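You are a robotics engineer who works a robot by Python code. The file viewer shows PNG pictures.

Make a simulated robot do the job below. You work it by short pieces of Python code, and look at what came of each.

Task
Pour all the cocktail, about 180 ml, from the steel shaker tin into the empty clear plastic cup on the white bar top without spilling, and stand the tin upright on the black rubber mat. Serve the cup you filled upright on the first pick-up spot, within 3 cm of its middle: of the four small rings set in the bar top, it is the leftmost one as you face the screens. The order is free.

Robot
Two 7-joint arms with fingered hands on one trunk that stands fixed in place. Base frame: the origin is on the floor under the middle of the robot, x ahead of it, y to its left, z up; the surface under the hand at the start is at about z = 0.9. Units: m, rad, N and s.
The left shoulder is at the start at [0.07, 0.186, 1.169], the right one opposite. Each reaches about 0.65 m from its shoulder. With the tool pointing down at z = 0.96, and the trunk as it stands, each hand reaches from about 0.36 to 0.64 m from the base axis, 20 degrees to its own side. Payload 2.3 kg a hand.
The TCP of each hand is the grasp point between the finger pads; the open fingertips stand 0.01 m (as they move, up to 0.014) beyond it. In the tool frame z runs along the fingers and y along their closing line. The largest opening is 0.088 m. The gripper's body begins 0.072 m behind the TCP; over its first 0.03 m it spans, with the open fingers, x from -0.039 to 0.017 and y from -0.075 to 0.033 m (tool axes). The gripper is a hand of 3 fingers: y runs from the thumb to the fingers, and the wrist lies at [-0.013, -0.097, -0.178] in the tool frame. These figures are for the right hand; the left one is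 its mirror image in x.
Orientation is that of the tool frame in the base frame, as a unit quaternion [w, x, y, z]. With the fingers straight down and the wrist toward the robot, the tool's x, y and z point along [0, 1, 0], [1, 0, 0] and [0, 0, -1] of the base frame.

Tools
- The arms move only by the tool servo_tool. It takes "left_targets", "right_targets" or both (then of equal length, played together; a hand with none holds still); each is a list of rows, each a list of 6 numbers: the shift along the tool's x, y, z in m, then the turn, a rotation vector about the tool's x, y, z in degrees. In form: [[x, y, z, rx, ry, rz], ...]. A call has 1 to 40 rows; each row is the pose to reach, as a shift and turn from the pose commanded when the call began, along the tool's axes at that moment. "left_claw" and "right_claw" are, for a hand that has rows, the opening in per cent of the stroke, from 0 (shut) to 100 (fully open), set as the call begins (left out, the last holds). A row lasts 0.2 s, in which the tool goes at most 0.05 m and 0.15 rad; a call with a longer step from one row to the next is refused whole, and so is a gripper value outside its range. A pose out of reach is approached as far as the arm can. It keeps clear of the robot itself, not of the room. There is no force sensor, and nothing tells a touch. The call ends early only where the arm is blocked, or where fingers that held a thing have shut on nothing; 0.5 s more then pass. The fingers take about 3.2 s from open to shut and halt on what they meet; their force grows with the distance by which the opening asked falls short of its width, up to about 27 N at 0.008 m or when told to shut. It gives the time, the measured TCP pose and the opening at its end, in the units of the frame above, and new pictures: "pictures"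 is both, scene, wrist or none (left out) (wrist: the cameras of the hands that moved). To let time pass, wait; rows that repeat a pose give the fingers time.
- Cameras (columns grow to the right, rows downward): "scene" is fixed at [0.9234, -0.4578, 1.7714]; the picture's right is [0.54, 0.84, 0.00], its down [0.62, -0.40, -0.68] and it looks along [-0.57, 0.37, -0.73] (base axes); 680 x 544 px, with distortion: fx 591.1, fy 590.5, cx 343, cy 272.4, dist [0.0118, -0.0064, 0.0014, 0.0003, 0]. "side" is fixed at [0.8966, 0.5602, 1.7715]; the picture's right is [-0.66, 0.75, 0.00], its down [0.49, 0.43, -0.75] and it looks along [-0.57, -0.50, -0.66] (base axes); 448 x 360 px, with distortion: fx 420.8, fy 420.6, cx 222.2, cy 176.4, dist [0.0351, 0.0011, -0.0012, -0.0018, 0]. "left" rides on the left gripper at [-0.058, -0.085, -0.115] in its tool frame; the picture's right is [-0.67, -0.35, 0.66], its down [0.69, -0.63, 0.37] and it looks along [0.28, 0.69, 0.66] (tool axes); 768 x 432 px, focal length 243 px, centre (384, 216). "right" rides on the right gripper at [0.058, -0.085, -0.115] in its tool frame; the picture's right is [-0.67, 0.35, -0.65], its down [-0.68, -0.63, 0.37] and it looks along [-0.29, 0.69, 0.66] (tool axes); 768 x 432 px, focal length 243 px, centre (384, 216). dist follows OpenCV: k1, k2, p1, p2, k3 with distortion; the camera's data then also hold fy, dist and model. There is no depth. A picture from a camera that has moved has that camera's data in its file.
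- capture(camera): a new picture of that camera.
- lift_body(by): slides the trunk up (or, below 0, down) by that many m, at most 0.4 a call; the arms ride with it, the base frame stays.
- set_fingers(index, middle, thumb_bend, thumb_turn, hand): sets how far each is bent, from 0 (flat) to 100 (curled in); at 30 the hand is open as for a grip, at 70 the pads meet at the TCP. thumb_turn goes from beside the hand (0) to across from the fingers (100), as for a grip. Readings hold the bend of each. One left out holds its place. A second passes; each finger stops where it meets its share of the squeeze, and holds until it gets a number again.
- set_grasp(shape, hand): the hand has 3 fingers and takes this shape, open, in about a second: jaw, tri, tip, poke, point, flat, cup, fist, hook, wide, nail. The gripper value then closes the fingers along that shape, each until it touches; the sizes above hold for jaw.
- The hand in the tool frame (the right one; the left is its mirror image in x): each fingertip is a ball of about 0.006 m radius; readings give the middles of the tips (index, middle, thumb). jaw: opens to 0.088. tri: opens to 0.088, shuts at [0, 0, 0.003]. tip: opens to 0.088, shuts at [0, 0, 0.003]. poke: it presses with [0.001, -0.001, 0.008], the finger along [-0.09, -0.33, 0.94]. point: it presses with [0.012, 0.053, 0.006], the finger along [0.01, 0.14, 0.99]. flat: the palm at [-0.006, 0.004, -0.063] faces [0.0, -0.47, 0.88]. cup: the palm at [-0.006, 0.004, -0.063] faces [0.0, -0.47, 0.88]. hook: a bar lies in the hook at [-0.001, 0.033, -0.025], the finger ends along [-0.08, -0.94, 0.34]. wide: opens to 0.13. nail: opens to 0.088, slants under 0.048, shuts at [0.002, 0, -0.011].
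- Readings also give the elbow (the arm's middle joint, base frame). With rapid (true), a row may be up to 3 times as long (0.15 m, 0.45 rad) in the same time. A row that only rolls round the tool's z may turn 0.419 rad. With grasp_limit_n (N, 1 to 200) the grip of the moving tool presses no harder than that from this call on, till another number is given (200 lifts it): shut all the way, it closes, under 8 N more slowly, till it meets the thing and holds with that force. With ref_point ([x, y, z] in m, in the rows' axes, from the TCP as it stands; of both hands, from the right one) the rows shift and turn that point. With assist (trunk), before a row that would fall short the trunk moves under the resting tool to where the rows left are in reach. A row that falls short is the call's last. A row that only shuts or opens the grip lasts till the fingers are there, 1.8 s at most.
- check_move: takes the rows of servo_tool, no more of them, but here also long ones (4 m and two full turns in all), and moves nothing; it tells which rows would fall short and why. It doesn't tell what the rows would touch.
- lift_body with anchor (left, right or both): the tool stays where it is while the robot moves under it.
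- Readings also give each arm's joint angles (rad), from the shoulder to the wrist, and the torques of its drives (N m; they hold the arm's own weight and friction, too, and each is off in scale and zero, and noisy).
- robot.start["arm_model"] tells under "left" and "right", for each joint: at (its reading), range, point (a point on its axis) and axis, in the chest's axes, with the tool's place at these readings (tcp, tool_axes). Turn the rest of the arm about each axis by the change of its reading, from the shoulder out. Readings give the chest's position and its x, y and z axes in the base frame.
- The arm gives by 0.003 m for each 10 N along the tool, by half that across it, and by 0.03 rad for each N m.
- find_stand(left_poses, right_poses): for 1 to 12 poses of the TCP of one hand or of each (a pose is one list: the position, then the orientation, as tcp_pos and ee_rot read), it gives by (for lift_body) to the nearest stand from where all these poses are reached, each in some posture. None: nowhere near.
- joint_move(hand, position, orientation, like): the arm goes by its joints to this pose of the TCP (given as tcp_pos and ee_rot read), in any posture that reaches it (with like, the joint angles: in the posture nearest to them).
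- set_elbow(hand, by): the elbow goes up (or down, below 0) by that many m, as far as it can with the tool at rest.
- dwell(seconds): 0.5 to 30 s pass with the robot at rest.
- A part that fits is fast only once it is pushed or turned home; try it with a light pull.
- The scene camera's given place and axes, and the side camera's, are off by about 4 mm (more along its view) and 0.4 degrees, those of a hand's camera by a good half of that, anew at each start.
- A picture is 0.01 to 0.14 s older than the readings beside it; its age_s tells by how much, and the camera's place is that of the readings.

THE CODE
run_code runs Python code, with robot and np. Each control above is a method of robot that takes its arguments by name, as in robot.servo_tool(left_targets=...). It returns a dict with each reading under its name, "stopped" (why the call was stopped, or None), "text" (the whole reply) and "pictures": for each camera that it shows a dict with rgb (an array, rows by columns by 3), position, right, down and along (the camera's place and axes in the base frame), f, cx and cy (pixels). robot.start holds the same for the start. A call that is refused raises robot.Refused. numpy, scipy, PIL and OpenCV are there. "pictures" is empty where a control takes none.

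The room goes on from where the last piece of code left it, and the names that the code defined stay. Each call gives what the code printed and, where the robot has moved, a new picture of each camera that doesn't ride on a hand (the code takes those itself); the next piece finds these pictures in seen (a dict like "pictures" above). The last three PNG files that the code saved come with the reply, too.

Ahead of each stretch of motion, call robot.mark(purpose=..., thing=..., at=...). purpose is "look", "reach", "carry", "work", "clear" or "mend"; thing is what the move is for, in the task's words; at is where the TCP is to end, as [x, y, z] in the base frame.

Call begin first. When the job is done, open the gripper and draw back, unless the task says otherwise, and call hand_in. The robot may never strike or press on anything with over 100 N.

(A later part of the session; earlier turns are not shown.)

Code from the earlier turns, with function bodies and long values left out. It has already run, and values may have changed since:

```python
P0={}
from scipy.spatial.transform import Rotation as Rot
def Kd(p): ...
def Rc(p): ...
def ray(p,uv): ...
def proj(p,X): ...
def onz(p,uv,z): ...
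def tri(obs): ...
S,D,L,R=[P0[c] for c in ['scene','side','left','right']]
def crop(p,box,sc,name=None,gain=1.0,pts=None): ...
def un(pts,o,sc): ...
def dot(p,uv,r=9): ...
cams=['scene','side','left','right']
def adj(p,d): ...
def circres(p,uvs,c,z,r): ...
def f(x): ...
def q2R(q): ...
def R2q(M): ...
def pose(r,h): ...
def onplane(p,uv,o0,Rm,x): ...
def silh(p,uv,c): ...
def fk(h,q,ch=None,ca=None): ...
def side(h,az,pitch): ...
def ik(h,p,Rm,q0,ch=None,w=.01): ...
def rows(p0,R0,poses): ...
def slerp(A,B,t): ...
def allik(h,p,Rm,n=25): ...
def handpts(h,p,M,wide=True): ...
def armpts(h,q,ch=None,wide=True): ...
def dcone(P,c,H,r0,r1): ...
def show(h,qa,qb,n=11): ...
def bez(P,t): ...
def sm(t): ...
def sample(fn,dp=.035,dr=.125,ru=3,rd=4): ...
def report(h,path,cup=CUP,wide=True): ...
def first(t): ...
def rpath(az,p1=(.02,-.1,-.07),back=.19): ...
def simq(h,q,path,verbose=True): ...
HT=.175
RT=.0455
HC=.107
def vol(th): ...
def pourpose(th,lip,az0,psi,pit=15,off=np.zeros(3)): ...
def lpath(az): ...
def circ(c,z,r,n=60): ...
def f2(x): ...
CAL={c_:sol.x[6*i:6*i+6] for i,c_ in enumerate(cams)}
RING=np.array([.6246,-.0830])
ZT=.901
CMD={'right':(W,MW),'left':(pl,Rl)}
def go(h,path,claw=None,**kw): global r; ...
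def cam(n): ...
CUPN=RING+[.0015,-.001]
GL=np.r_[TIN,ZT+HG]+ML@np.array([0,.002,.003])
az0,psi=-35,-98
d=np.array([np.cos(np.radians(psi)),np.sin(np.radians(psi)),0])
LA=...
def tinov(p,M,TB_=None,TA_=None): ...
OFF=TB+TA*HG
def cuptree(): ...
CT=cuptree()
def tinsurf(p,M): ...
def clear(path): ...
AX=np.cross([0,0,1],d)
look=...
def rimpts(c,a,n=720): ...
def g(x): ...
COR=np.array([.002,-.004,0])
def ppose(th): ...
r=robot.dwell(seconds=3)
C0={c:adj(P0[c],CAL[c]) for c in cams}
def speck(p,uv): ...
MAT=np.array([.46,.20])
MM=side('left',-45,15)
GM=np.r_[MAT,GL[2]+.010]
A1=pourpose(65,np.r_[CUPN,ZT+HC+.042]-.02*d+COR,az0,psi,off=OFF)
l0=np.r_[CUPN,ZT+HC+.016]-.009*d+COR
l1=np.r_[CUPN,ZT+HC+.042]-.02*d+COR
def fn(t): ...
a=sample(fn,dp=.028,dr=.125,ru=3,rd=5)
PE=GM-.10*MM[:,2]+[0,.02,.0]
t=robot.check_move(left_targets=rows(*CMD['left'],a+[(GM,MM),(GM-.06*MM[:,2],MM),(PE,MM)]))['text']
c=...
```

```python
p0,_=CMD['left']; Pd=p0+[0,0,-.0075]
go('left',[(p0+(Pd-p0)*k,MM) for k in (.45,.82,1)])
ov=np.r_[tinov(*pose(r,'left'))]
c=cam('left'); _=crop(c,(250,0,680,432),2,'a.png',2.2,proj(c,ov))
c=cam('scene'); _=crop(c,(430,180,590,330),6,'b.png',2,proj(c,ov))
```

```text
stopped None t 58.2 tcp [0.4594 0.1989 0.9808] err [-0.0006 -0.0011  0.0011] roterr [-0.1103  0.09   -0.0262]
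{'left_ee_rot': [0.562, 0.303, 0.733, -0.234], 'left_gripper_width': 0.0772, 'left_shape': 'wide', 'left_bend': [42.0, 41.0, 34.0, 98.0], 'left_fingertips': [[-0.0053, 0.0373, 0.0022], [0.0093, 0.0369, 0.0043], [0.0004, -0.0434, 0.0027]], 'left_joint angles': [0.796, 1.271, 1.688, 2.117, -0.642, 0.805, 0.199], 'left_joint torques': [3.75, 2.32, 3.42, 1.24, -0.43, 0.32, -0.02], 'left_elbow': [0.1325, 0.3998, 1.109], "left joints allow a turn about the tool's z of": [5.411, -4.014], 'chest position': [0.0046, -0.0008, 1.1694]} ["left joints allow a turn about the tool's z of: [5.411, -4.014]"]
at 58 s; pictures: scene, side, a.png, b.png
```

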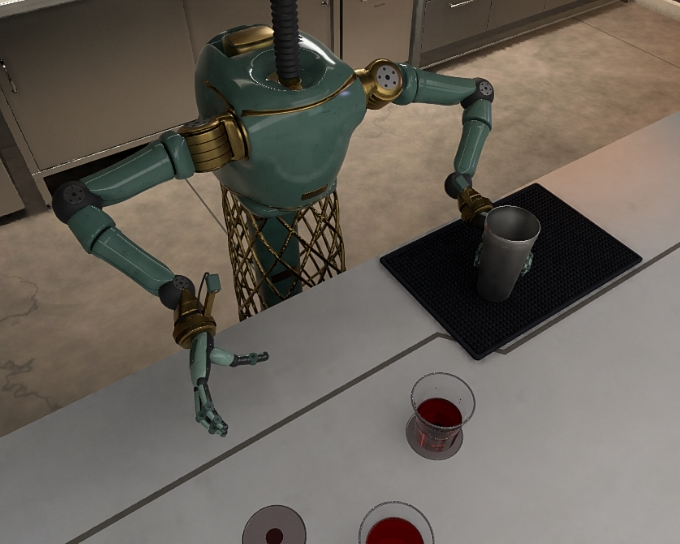

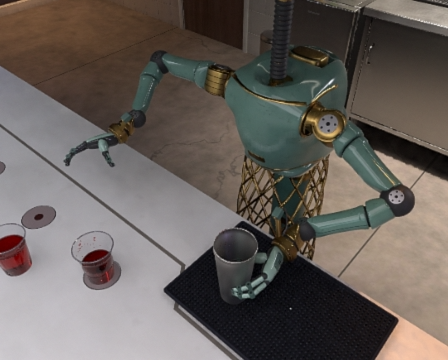

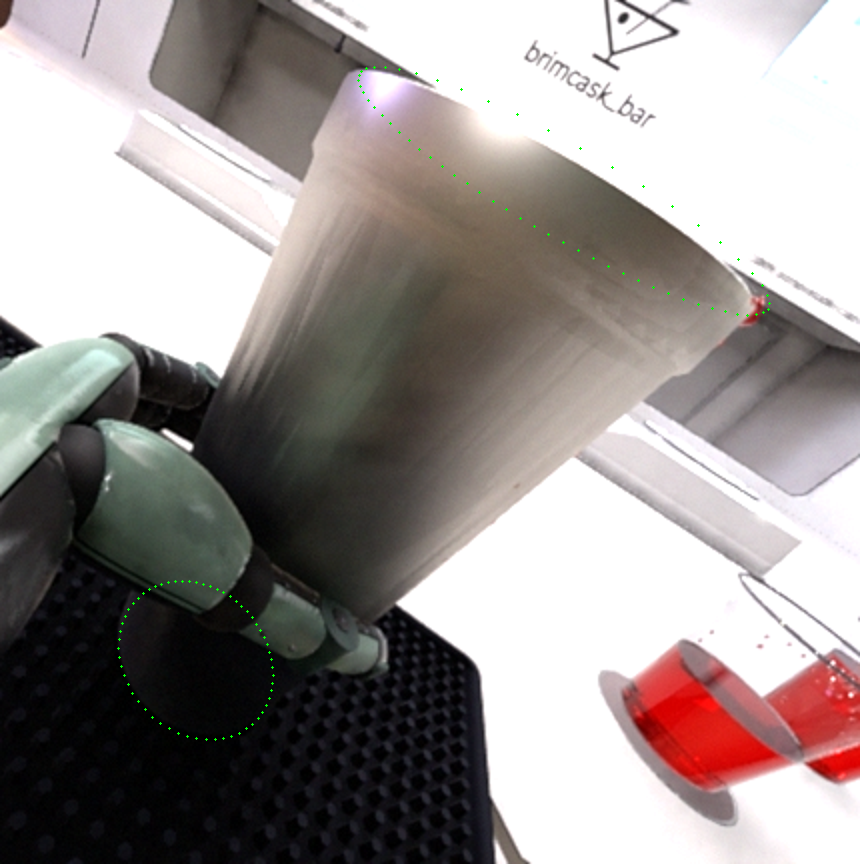

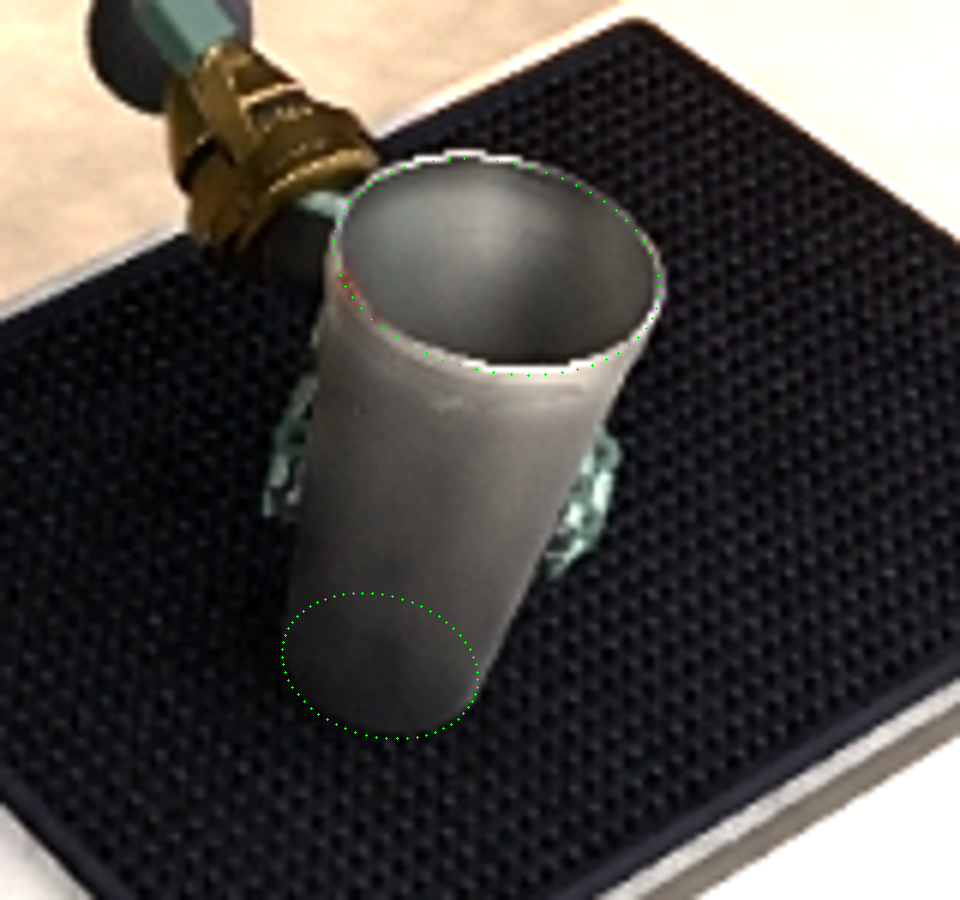

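```python
P1=Pd+[0,0,-.001]; PE=P1-.125*MM[:,2]+[0,.02,.005]
robot.mark(purpose='clear',thing='steel shaker tin',at=PE.tolist())
go('left',[(P1,MM)],claw=95)
a=sample(lambda t:(bez([P1,P1-.08*MM[:,2],PE],t),MM),dp=.03)
t=robot.check_move(left_targets=rows(*CMD['left'],a))['text']; print(len(a),t)
if t.startswith('every') and r['left_gripper_width']>.11: go('left',a)
ov=np.r_[circ(MAT+[-.002,.001],ZT+.01+HT,RT),circ(MAT+[-.002,.001],ZT+.01,.031),circ(RING,ZT+HC,.046)]
c=cam('left'); _=crop(c,(0,0,768,432),2,'a.png',1.4,proj(c,ov))
c=cam('scene'); _=crop(c,(340,180,660,544),3,'b.png',1.4,proj(c,ov))
c=cam('side'); _=crop(c,(0,190,300,360),5,'c.png',1.2,proj(c,ov))
```

```text
stopped None t 58.9 tcp [0.4606 0.1997 0.98  ] err [ 0.0006 -0.0003  0.0013] roterr [-0.0263  0.0553  0.0383]
{'left_ee_rot': [0.562, 0.303, 0.733, -0.233], 'left_gripper_width': 0.0808, 'left_shape': 'wide', 'left_bend': [39.0, 39.0, 38.0, 99.0], 'left_fingertips': [[-0.0049, 0.0399, 0.0027], [0.0088, 0.0403, 0.0034], [-0.0001, -0.0464, 0.0016]], 'left_joint angles': [0.796, 1.267, 1.688, 2.11, -0.644, 0.803, 0.201], 'left_joint torques': [3.2, 2.37, 2.98, 1.12, -0.33, 0.21, -0.01], 'left_elbow': [0.1331, 0.399, 1.1088], "left joints allow a turn about the tool's z of": [5.411, -4.014], 'chest position': [0.0044, -0.0011, 1.1695]} ["left joints allow a turn about the tool's z of: [5.411, -4.014]"]
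8 every row is in reach
left fingertips at the last pose, as now bent (base frame): [[0.406, 0.331, 1.02], [0.404, 0.333, 1.007], [0.341, 0.271, 1.016]]
at 59 s; pictures: scene, side, a.png, b.png, c.png
```

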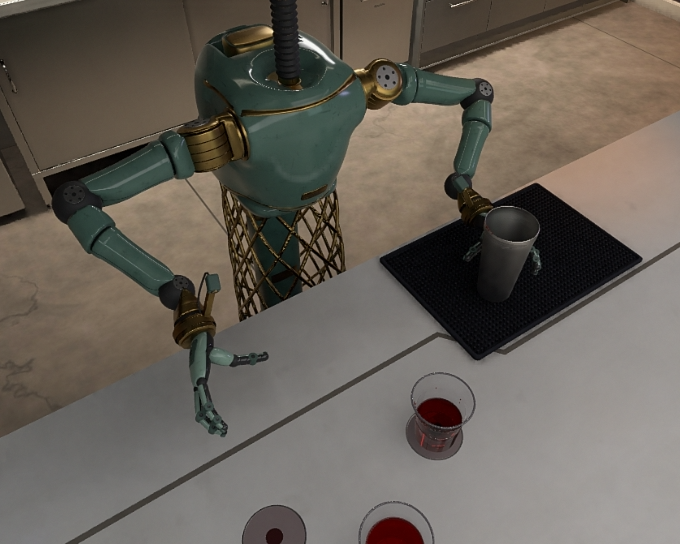

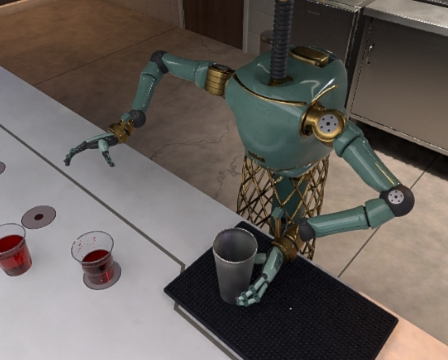

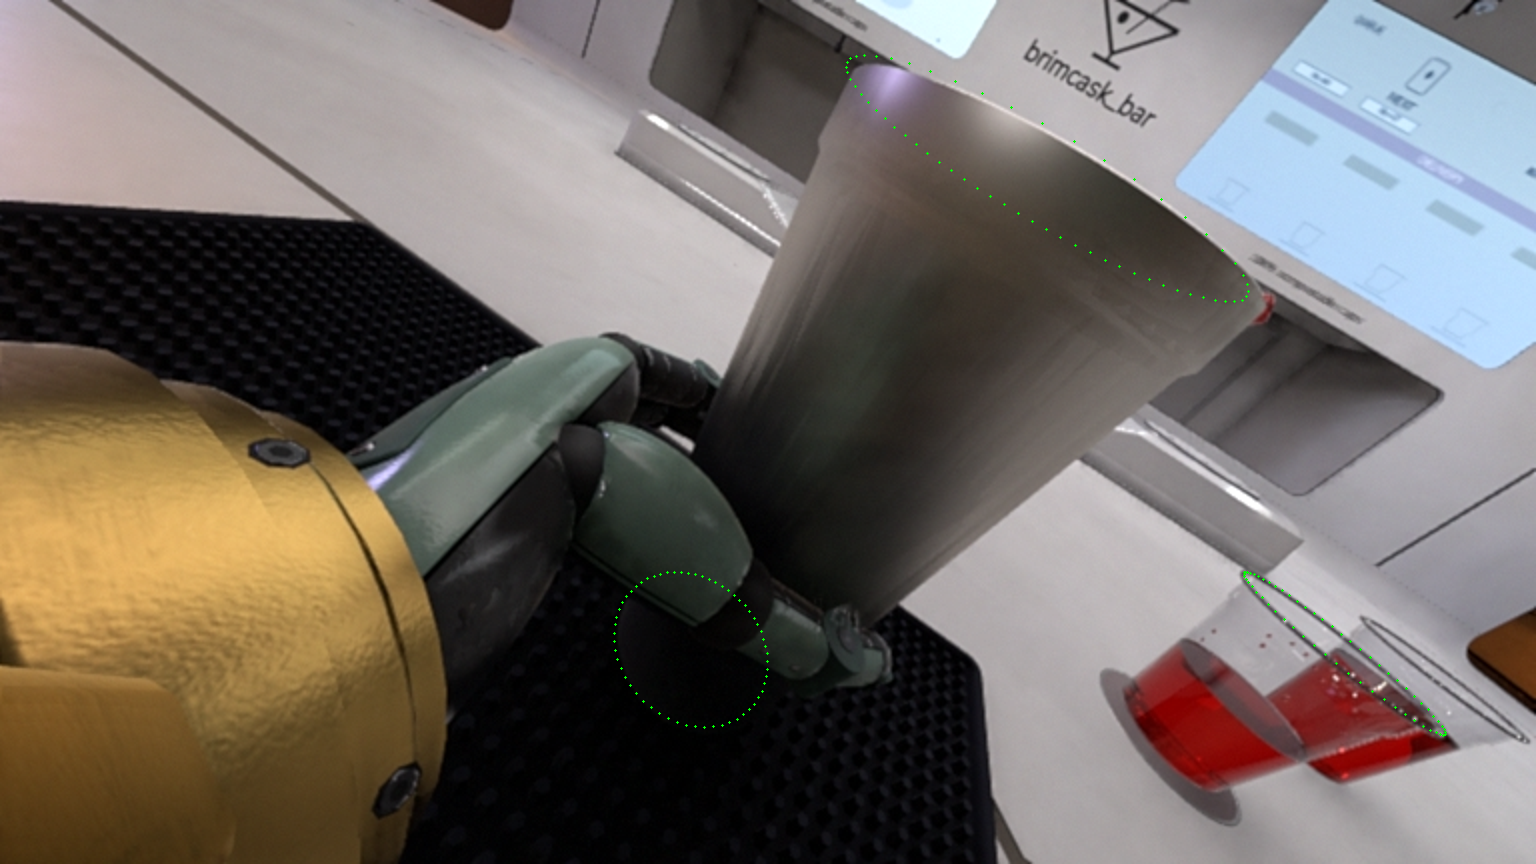

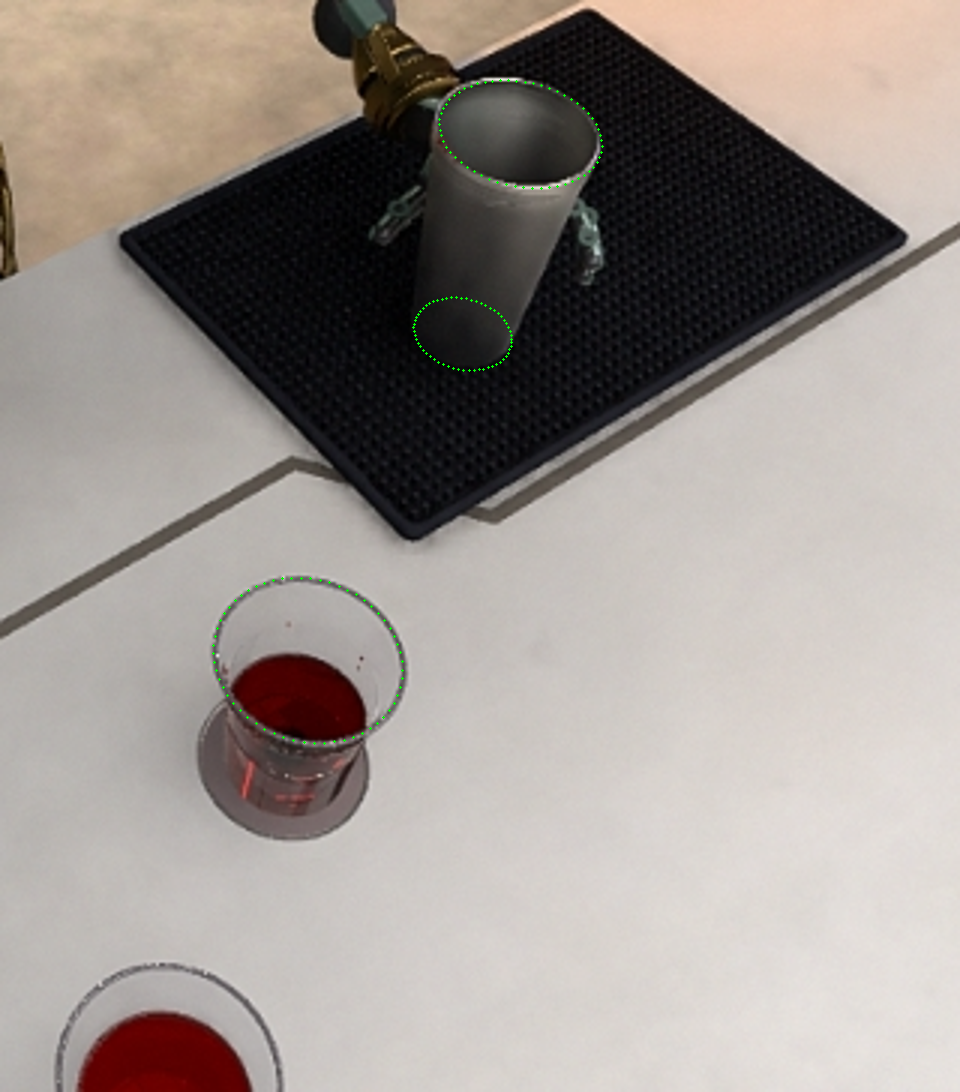

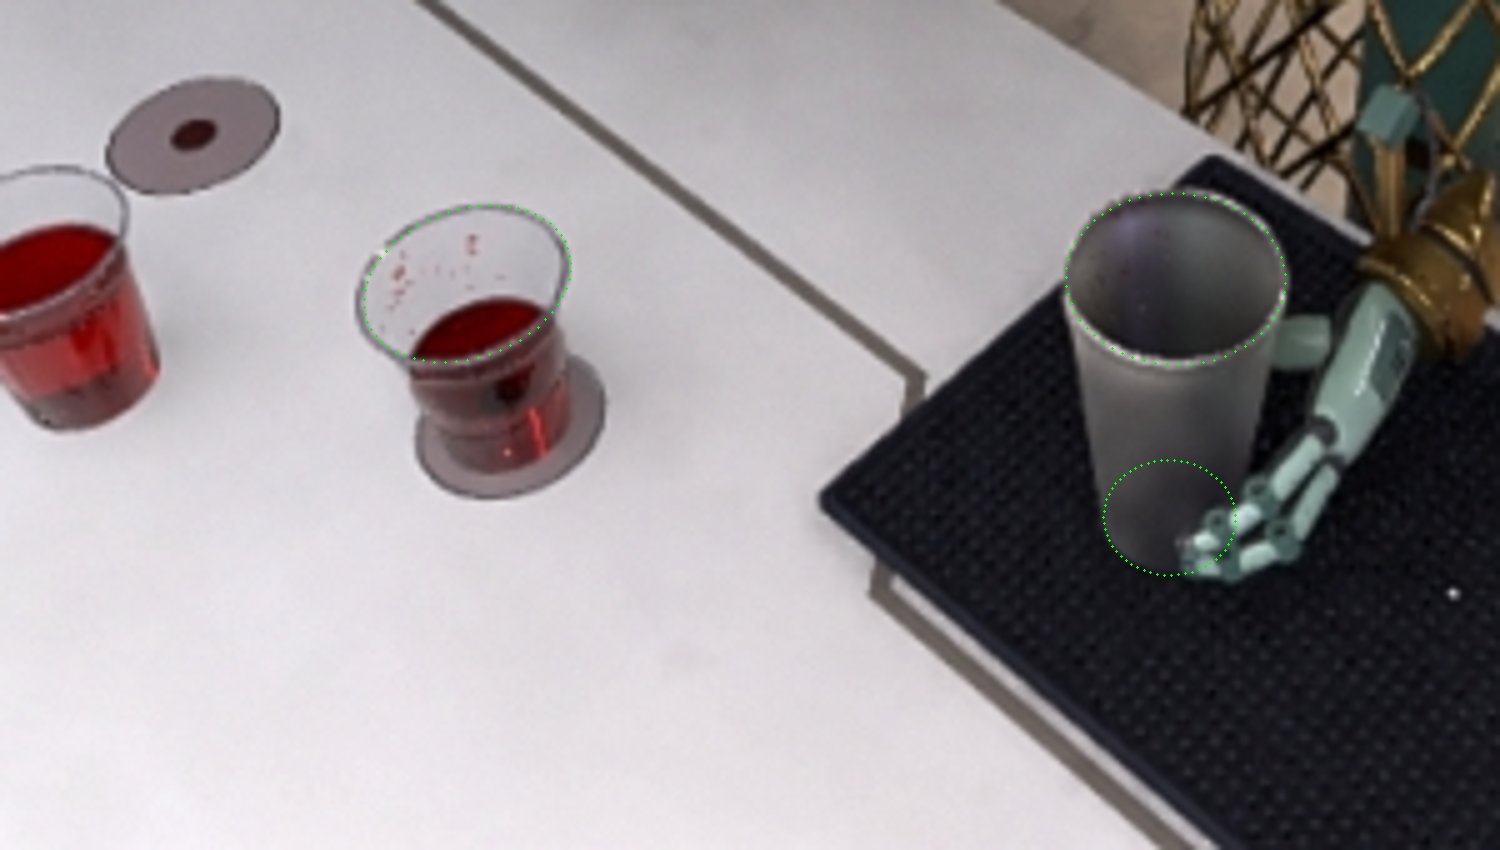

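```python
go('left',a)
c=cam('left'); _=crop(c,(0,0,768,432),2,'a.png',1.4,proj(c,ov))
c=cam('scene'); _=crop(c,(340,180,660,544),3,'b.png',1.4,proj(c,ov))
c=cam('right'); _=crop(c,(0,0,768,432),2,'c.png',1.2)
```

```text
stopped None t 61.3 tcp [0.3732 0.3058 1.0172] err [-0.0014  0.0004  0.0011] roterr [-0.0836  0.1544  0.0086]
{'left_ee_rot': [0.562, 0.303, 0.734, -0.234], 'left_gripper_width': 0.1231, 'left_shape': 'wide', 'left_bend': [16.0, 18.0, 0.0, 100.0], 'left_fingertips': [[-0.0048, 0.0664, -0.0093], [0.0089, 0.0666, -0.0081], [0.0004, -0.0686, -0.0108]], 'left_joint angles': [0.66, 1.876, 1.639, 2.224, -1.29, 0.663, 0.972], 'left_joint torques': [1.63, 3.55, 2.7, 0.23, -0.05, 0.55, -0.09], 'left_elbow': [0.0428, 0.4132, 1.2111], "left joints allow a turn about the tool's z of": [4.712, -1.571], 'chest position': [0.0023, 0.0002, 1.1686]} ["left joints allow a turn about the tool's z of: [4.712, -1.571]"]
at 61 s; pictures: scene, side, a.png, b.png, c.png
```

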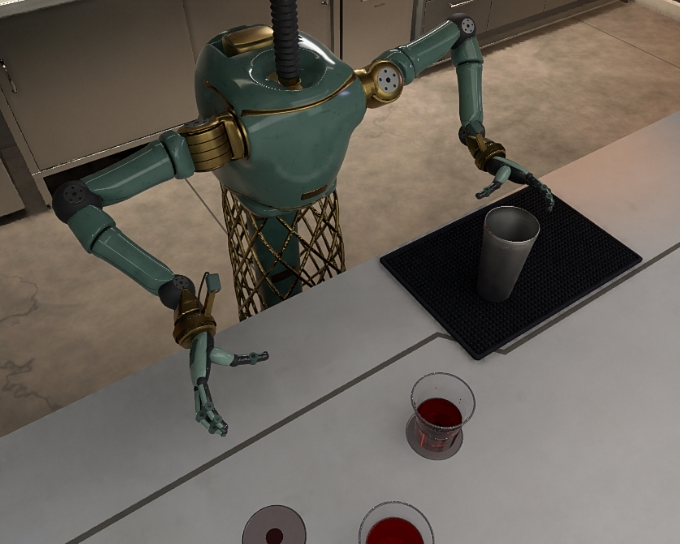

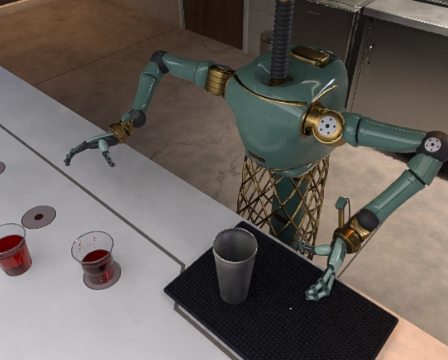

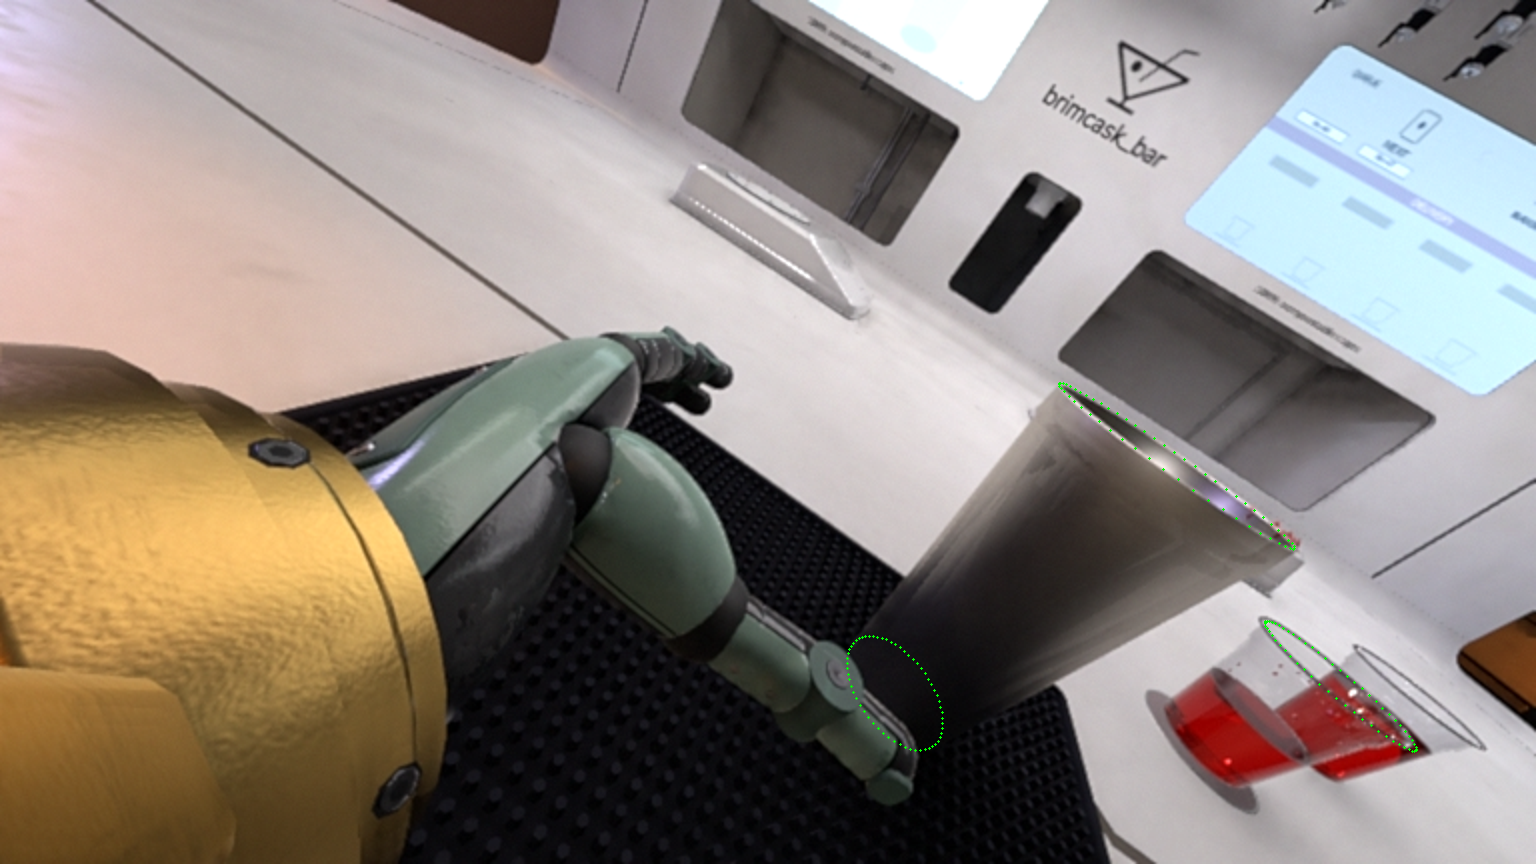

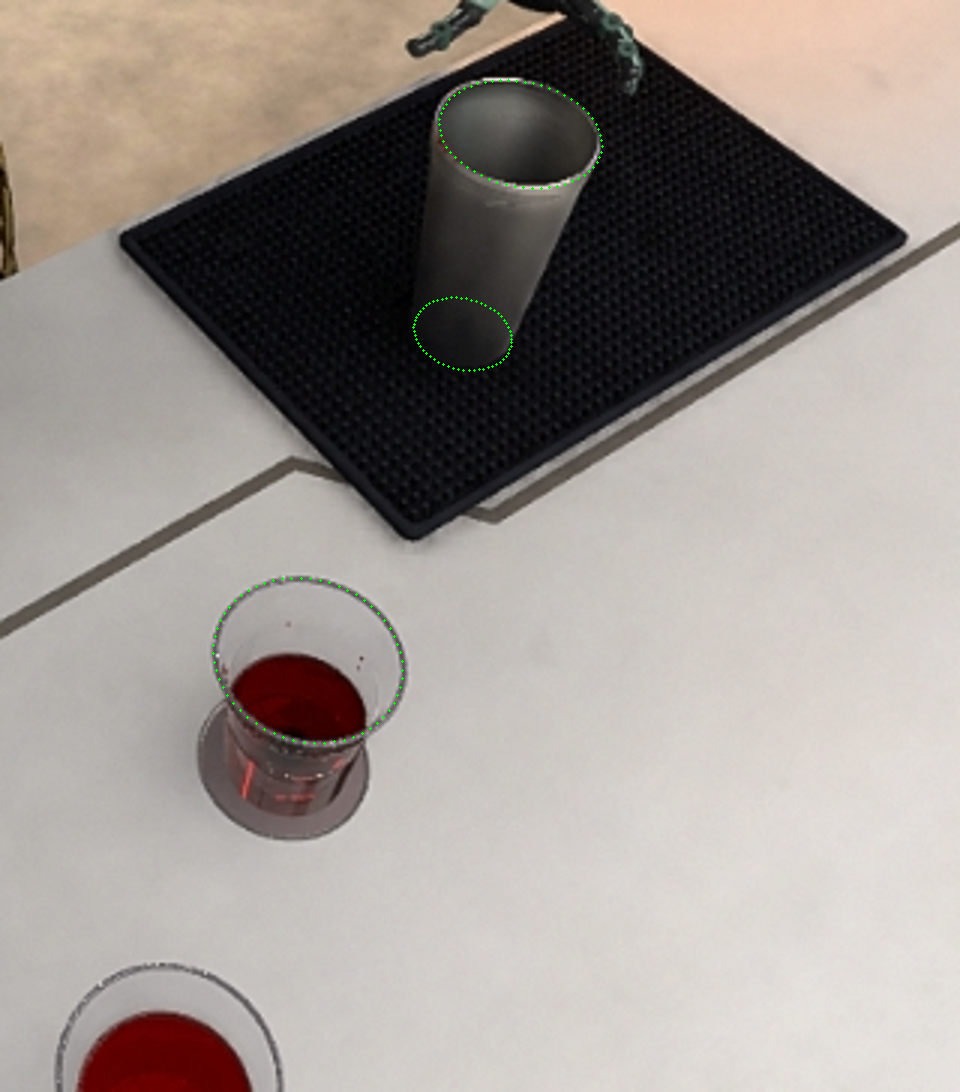

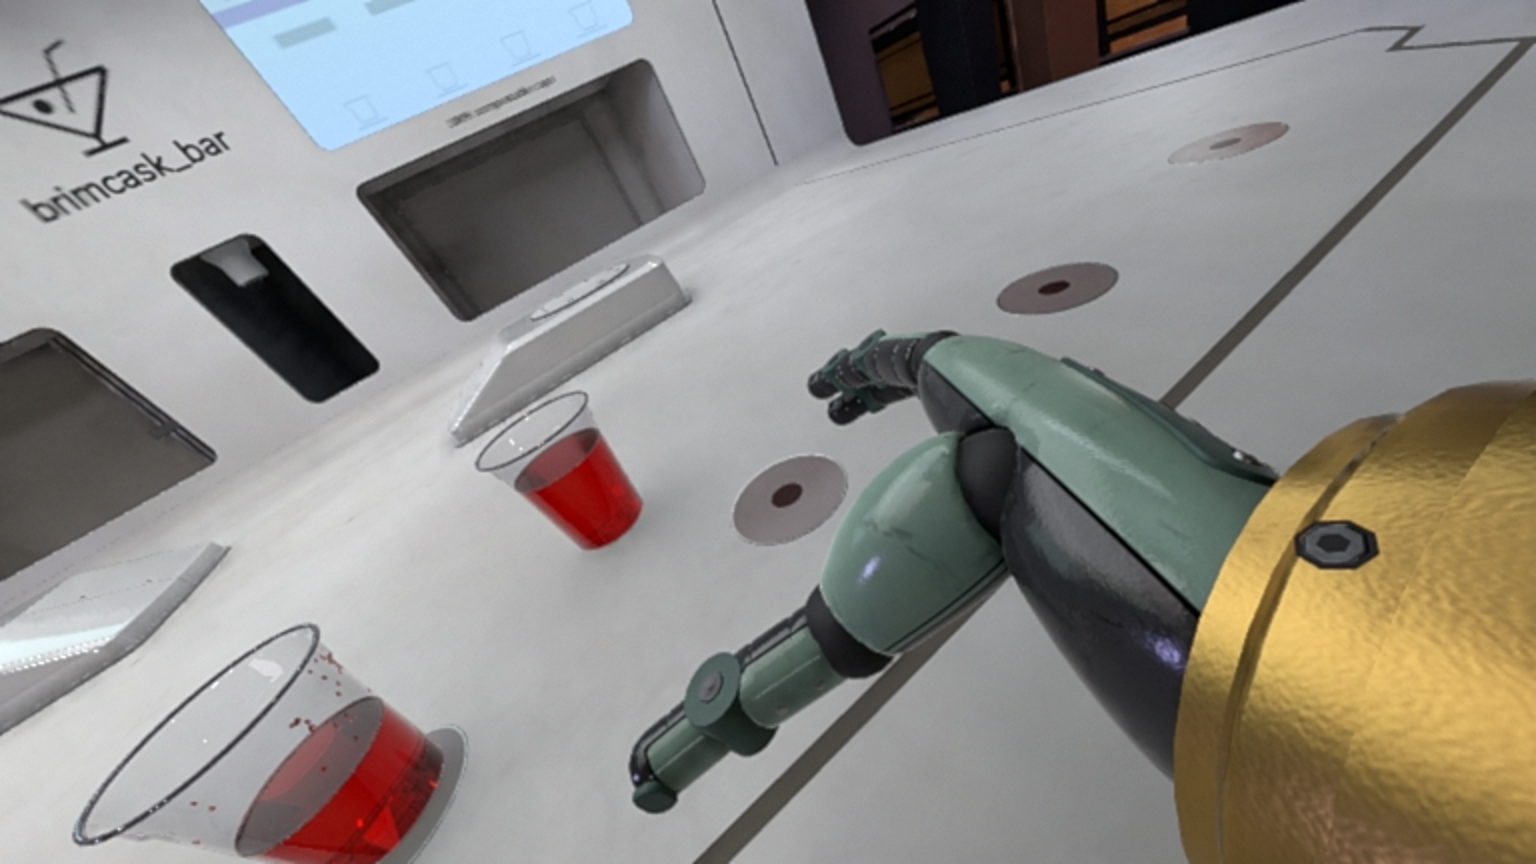

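Request:
hand_in()

```text
Handed in.
```

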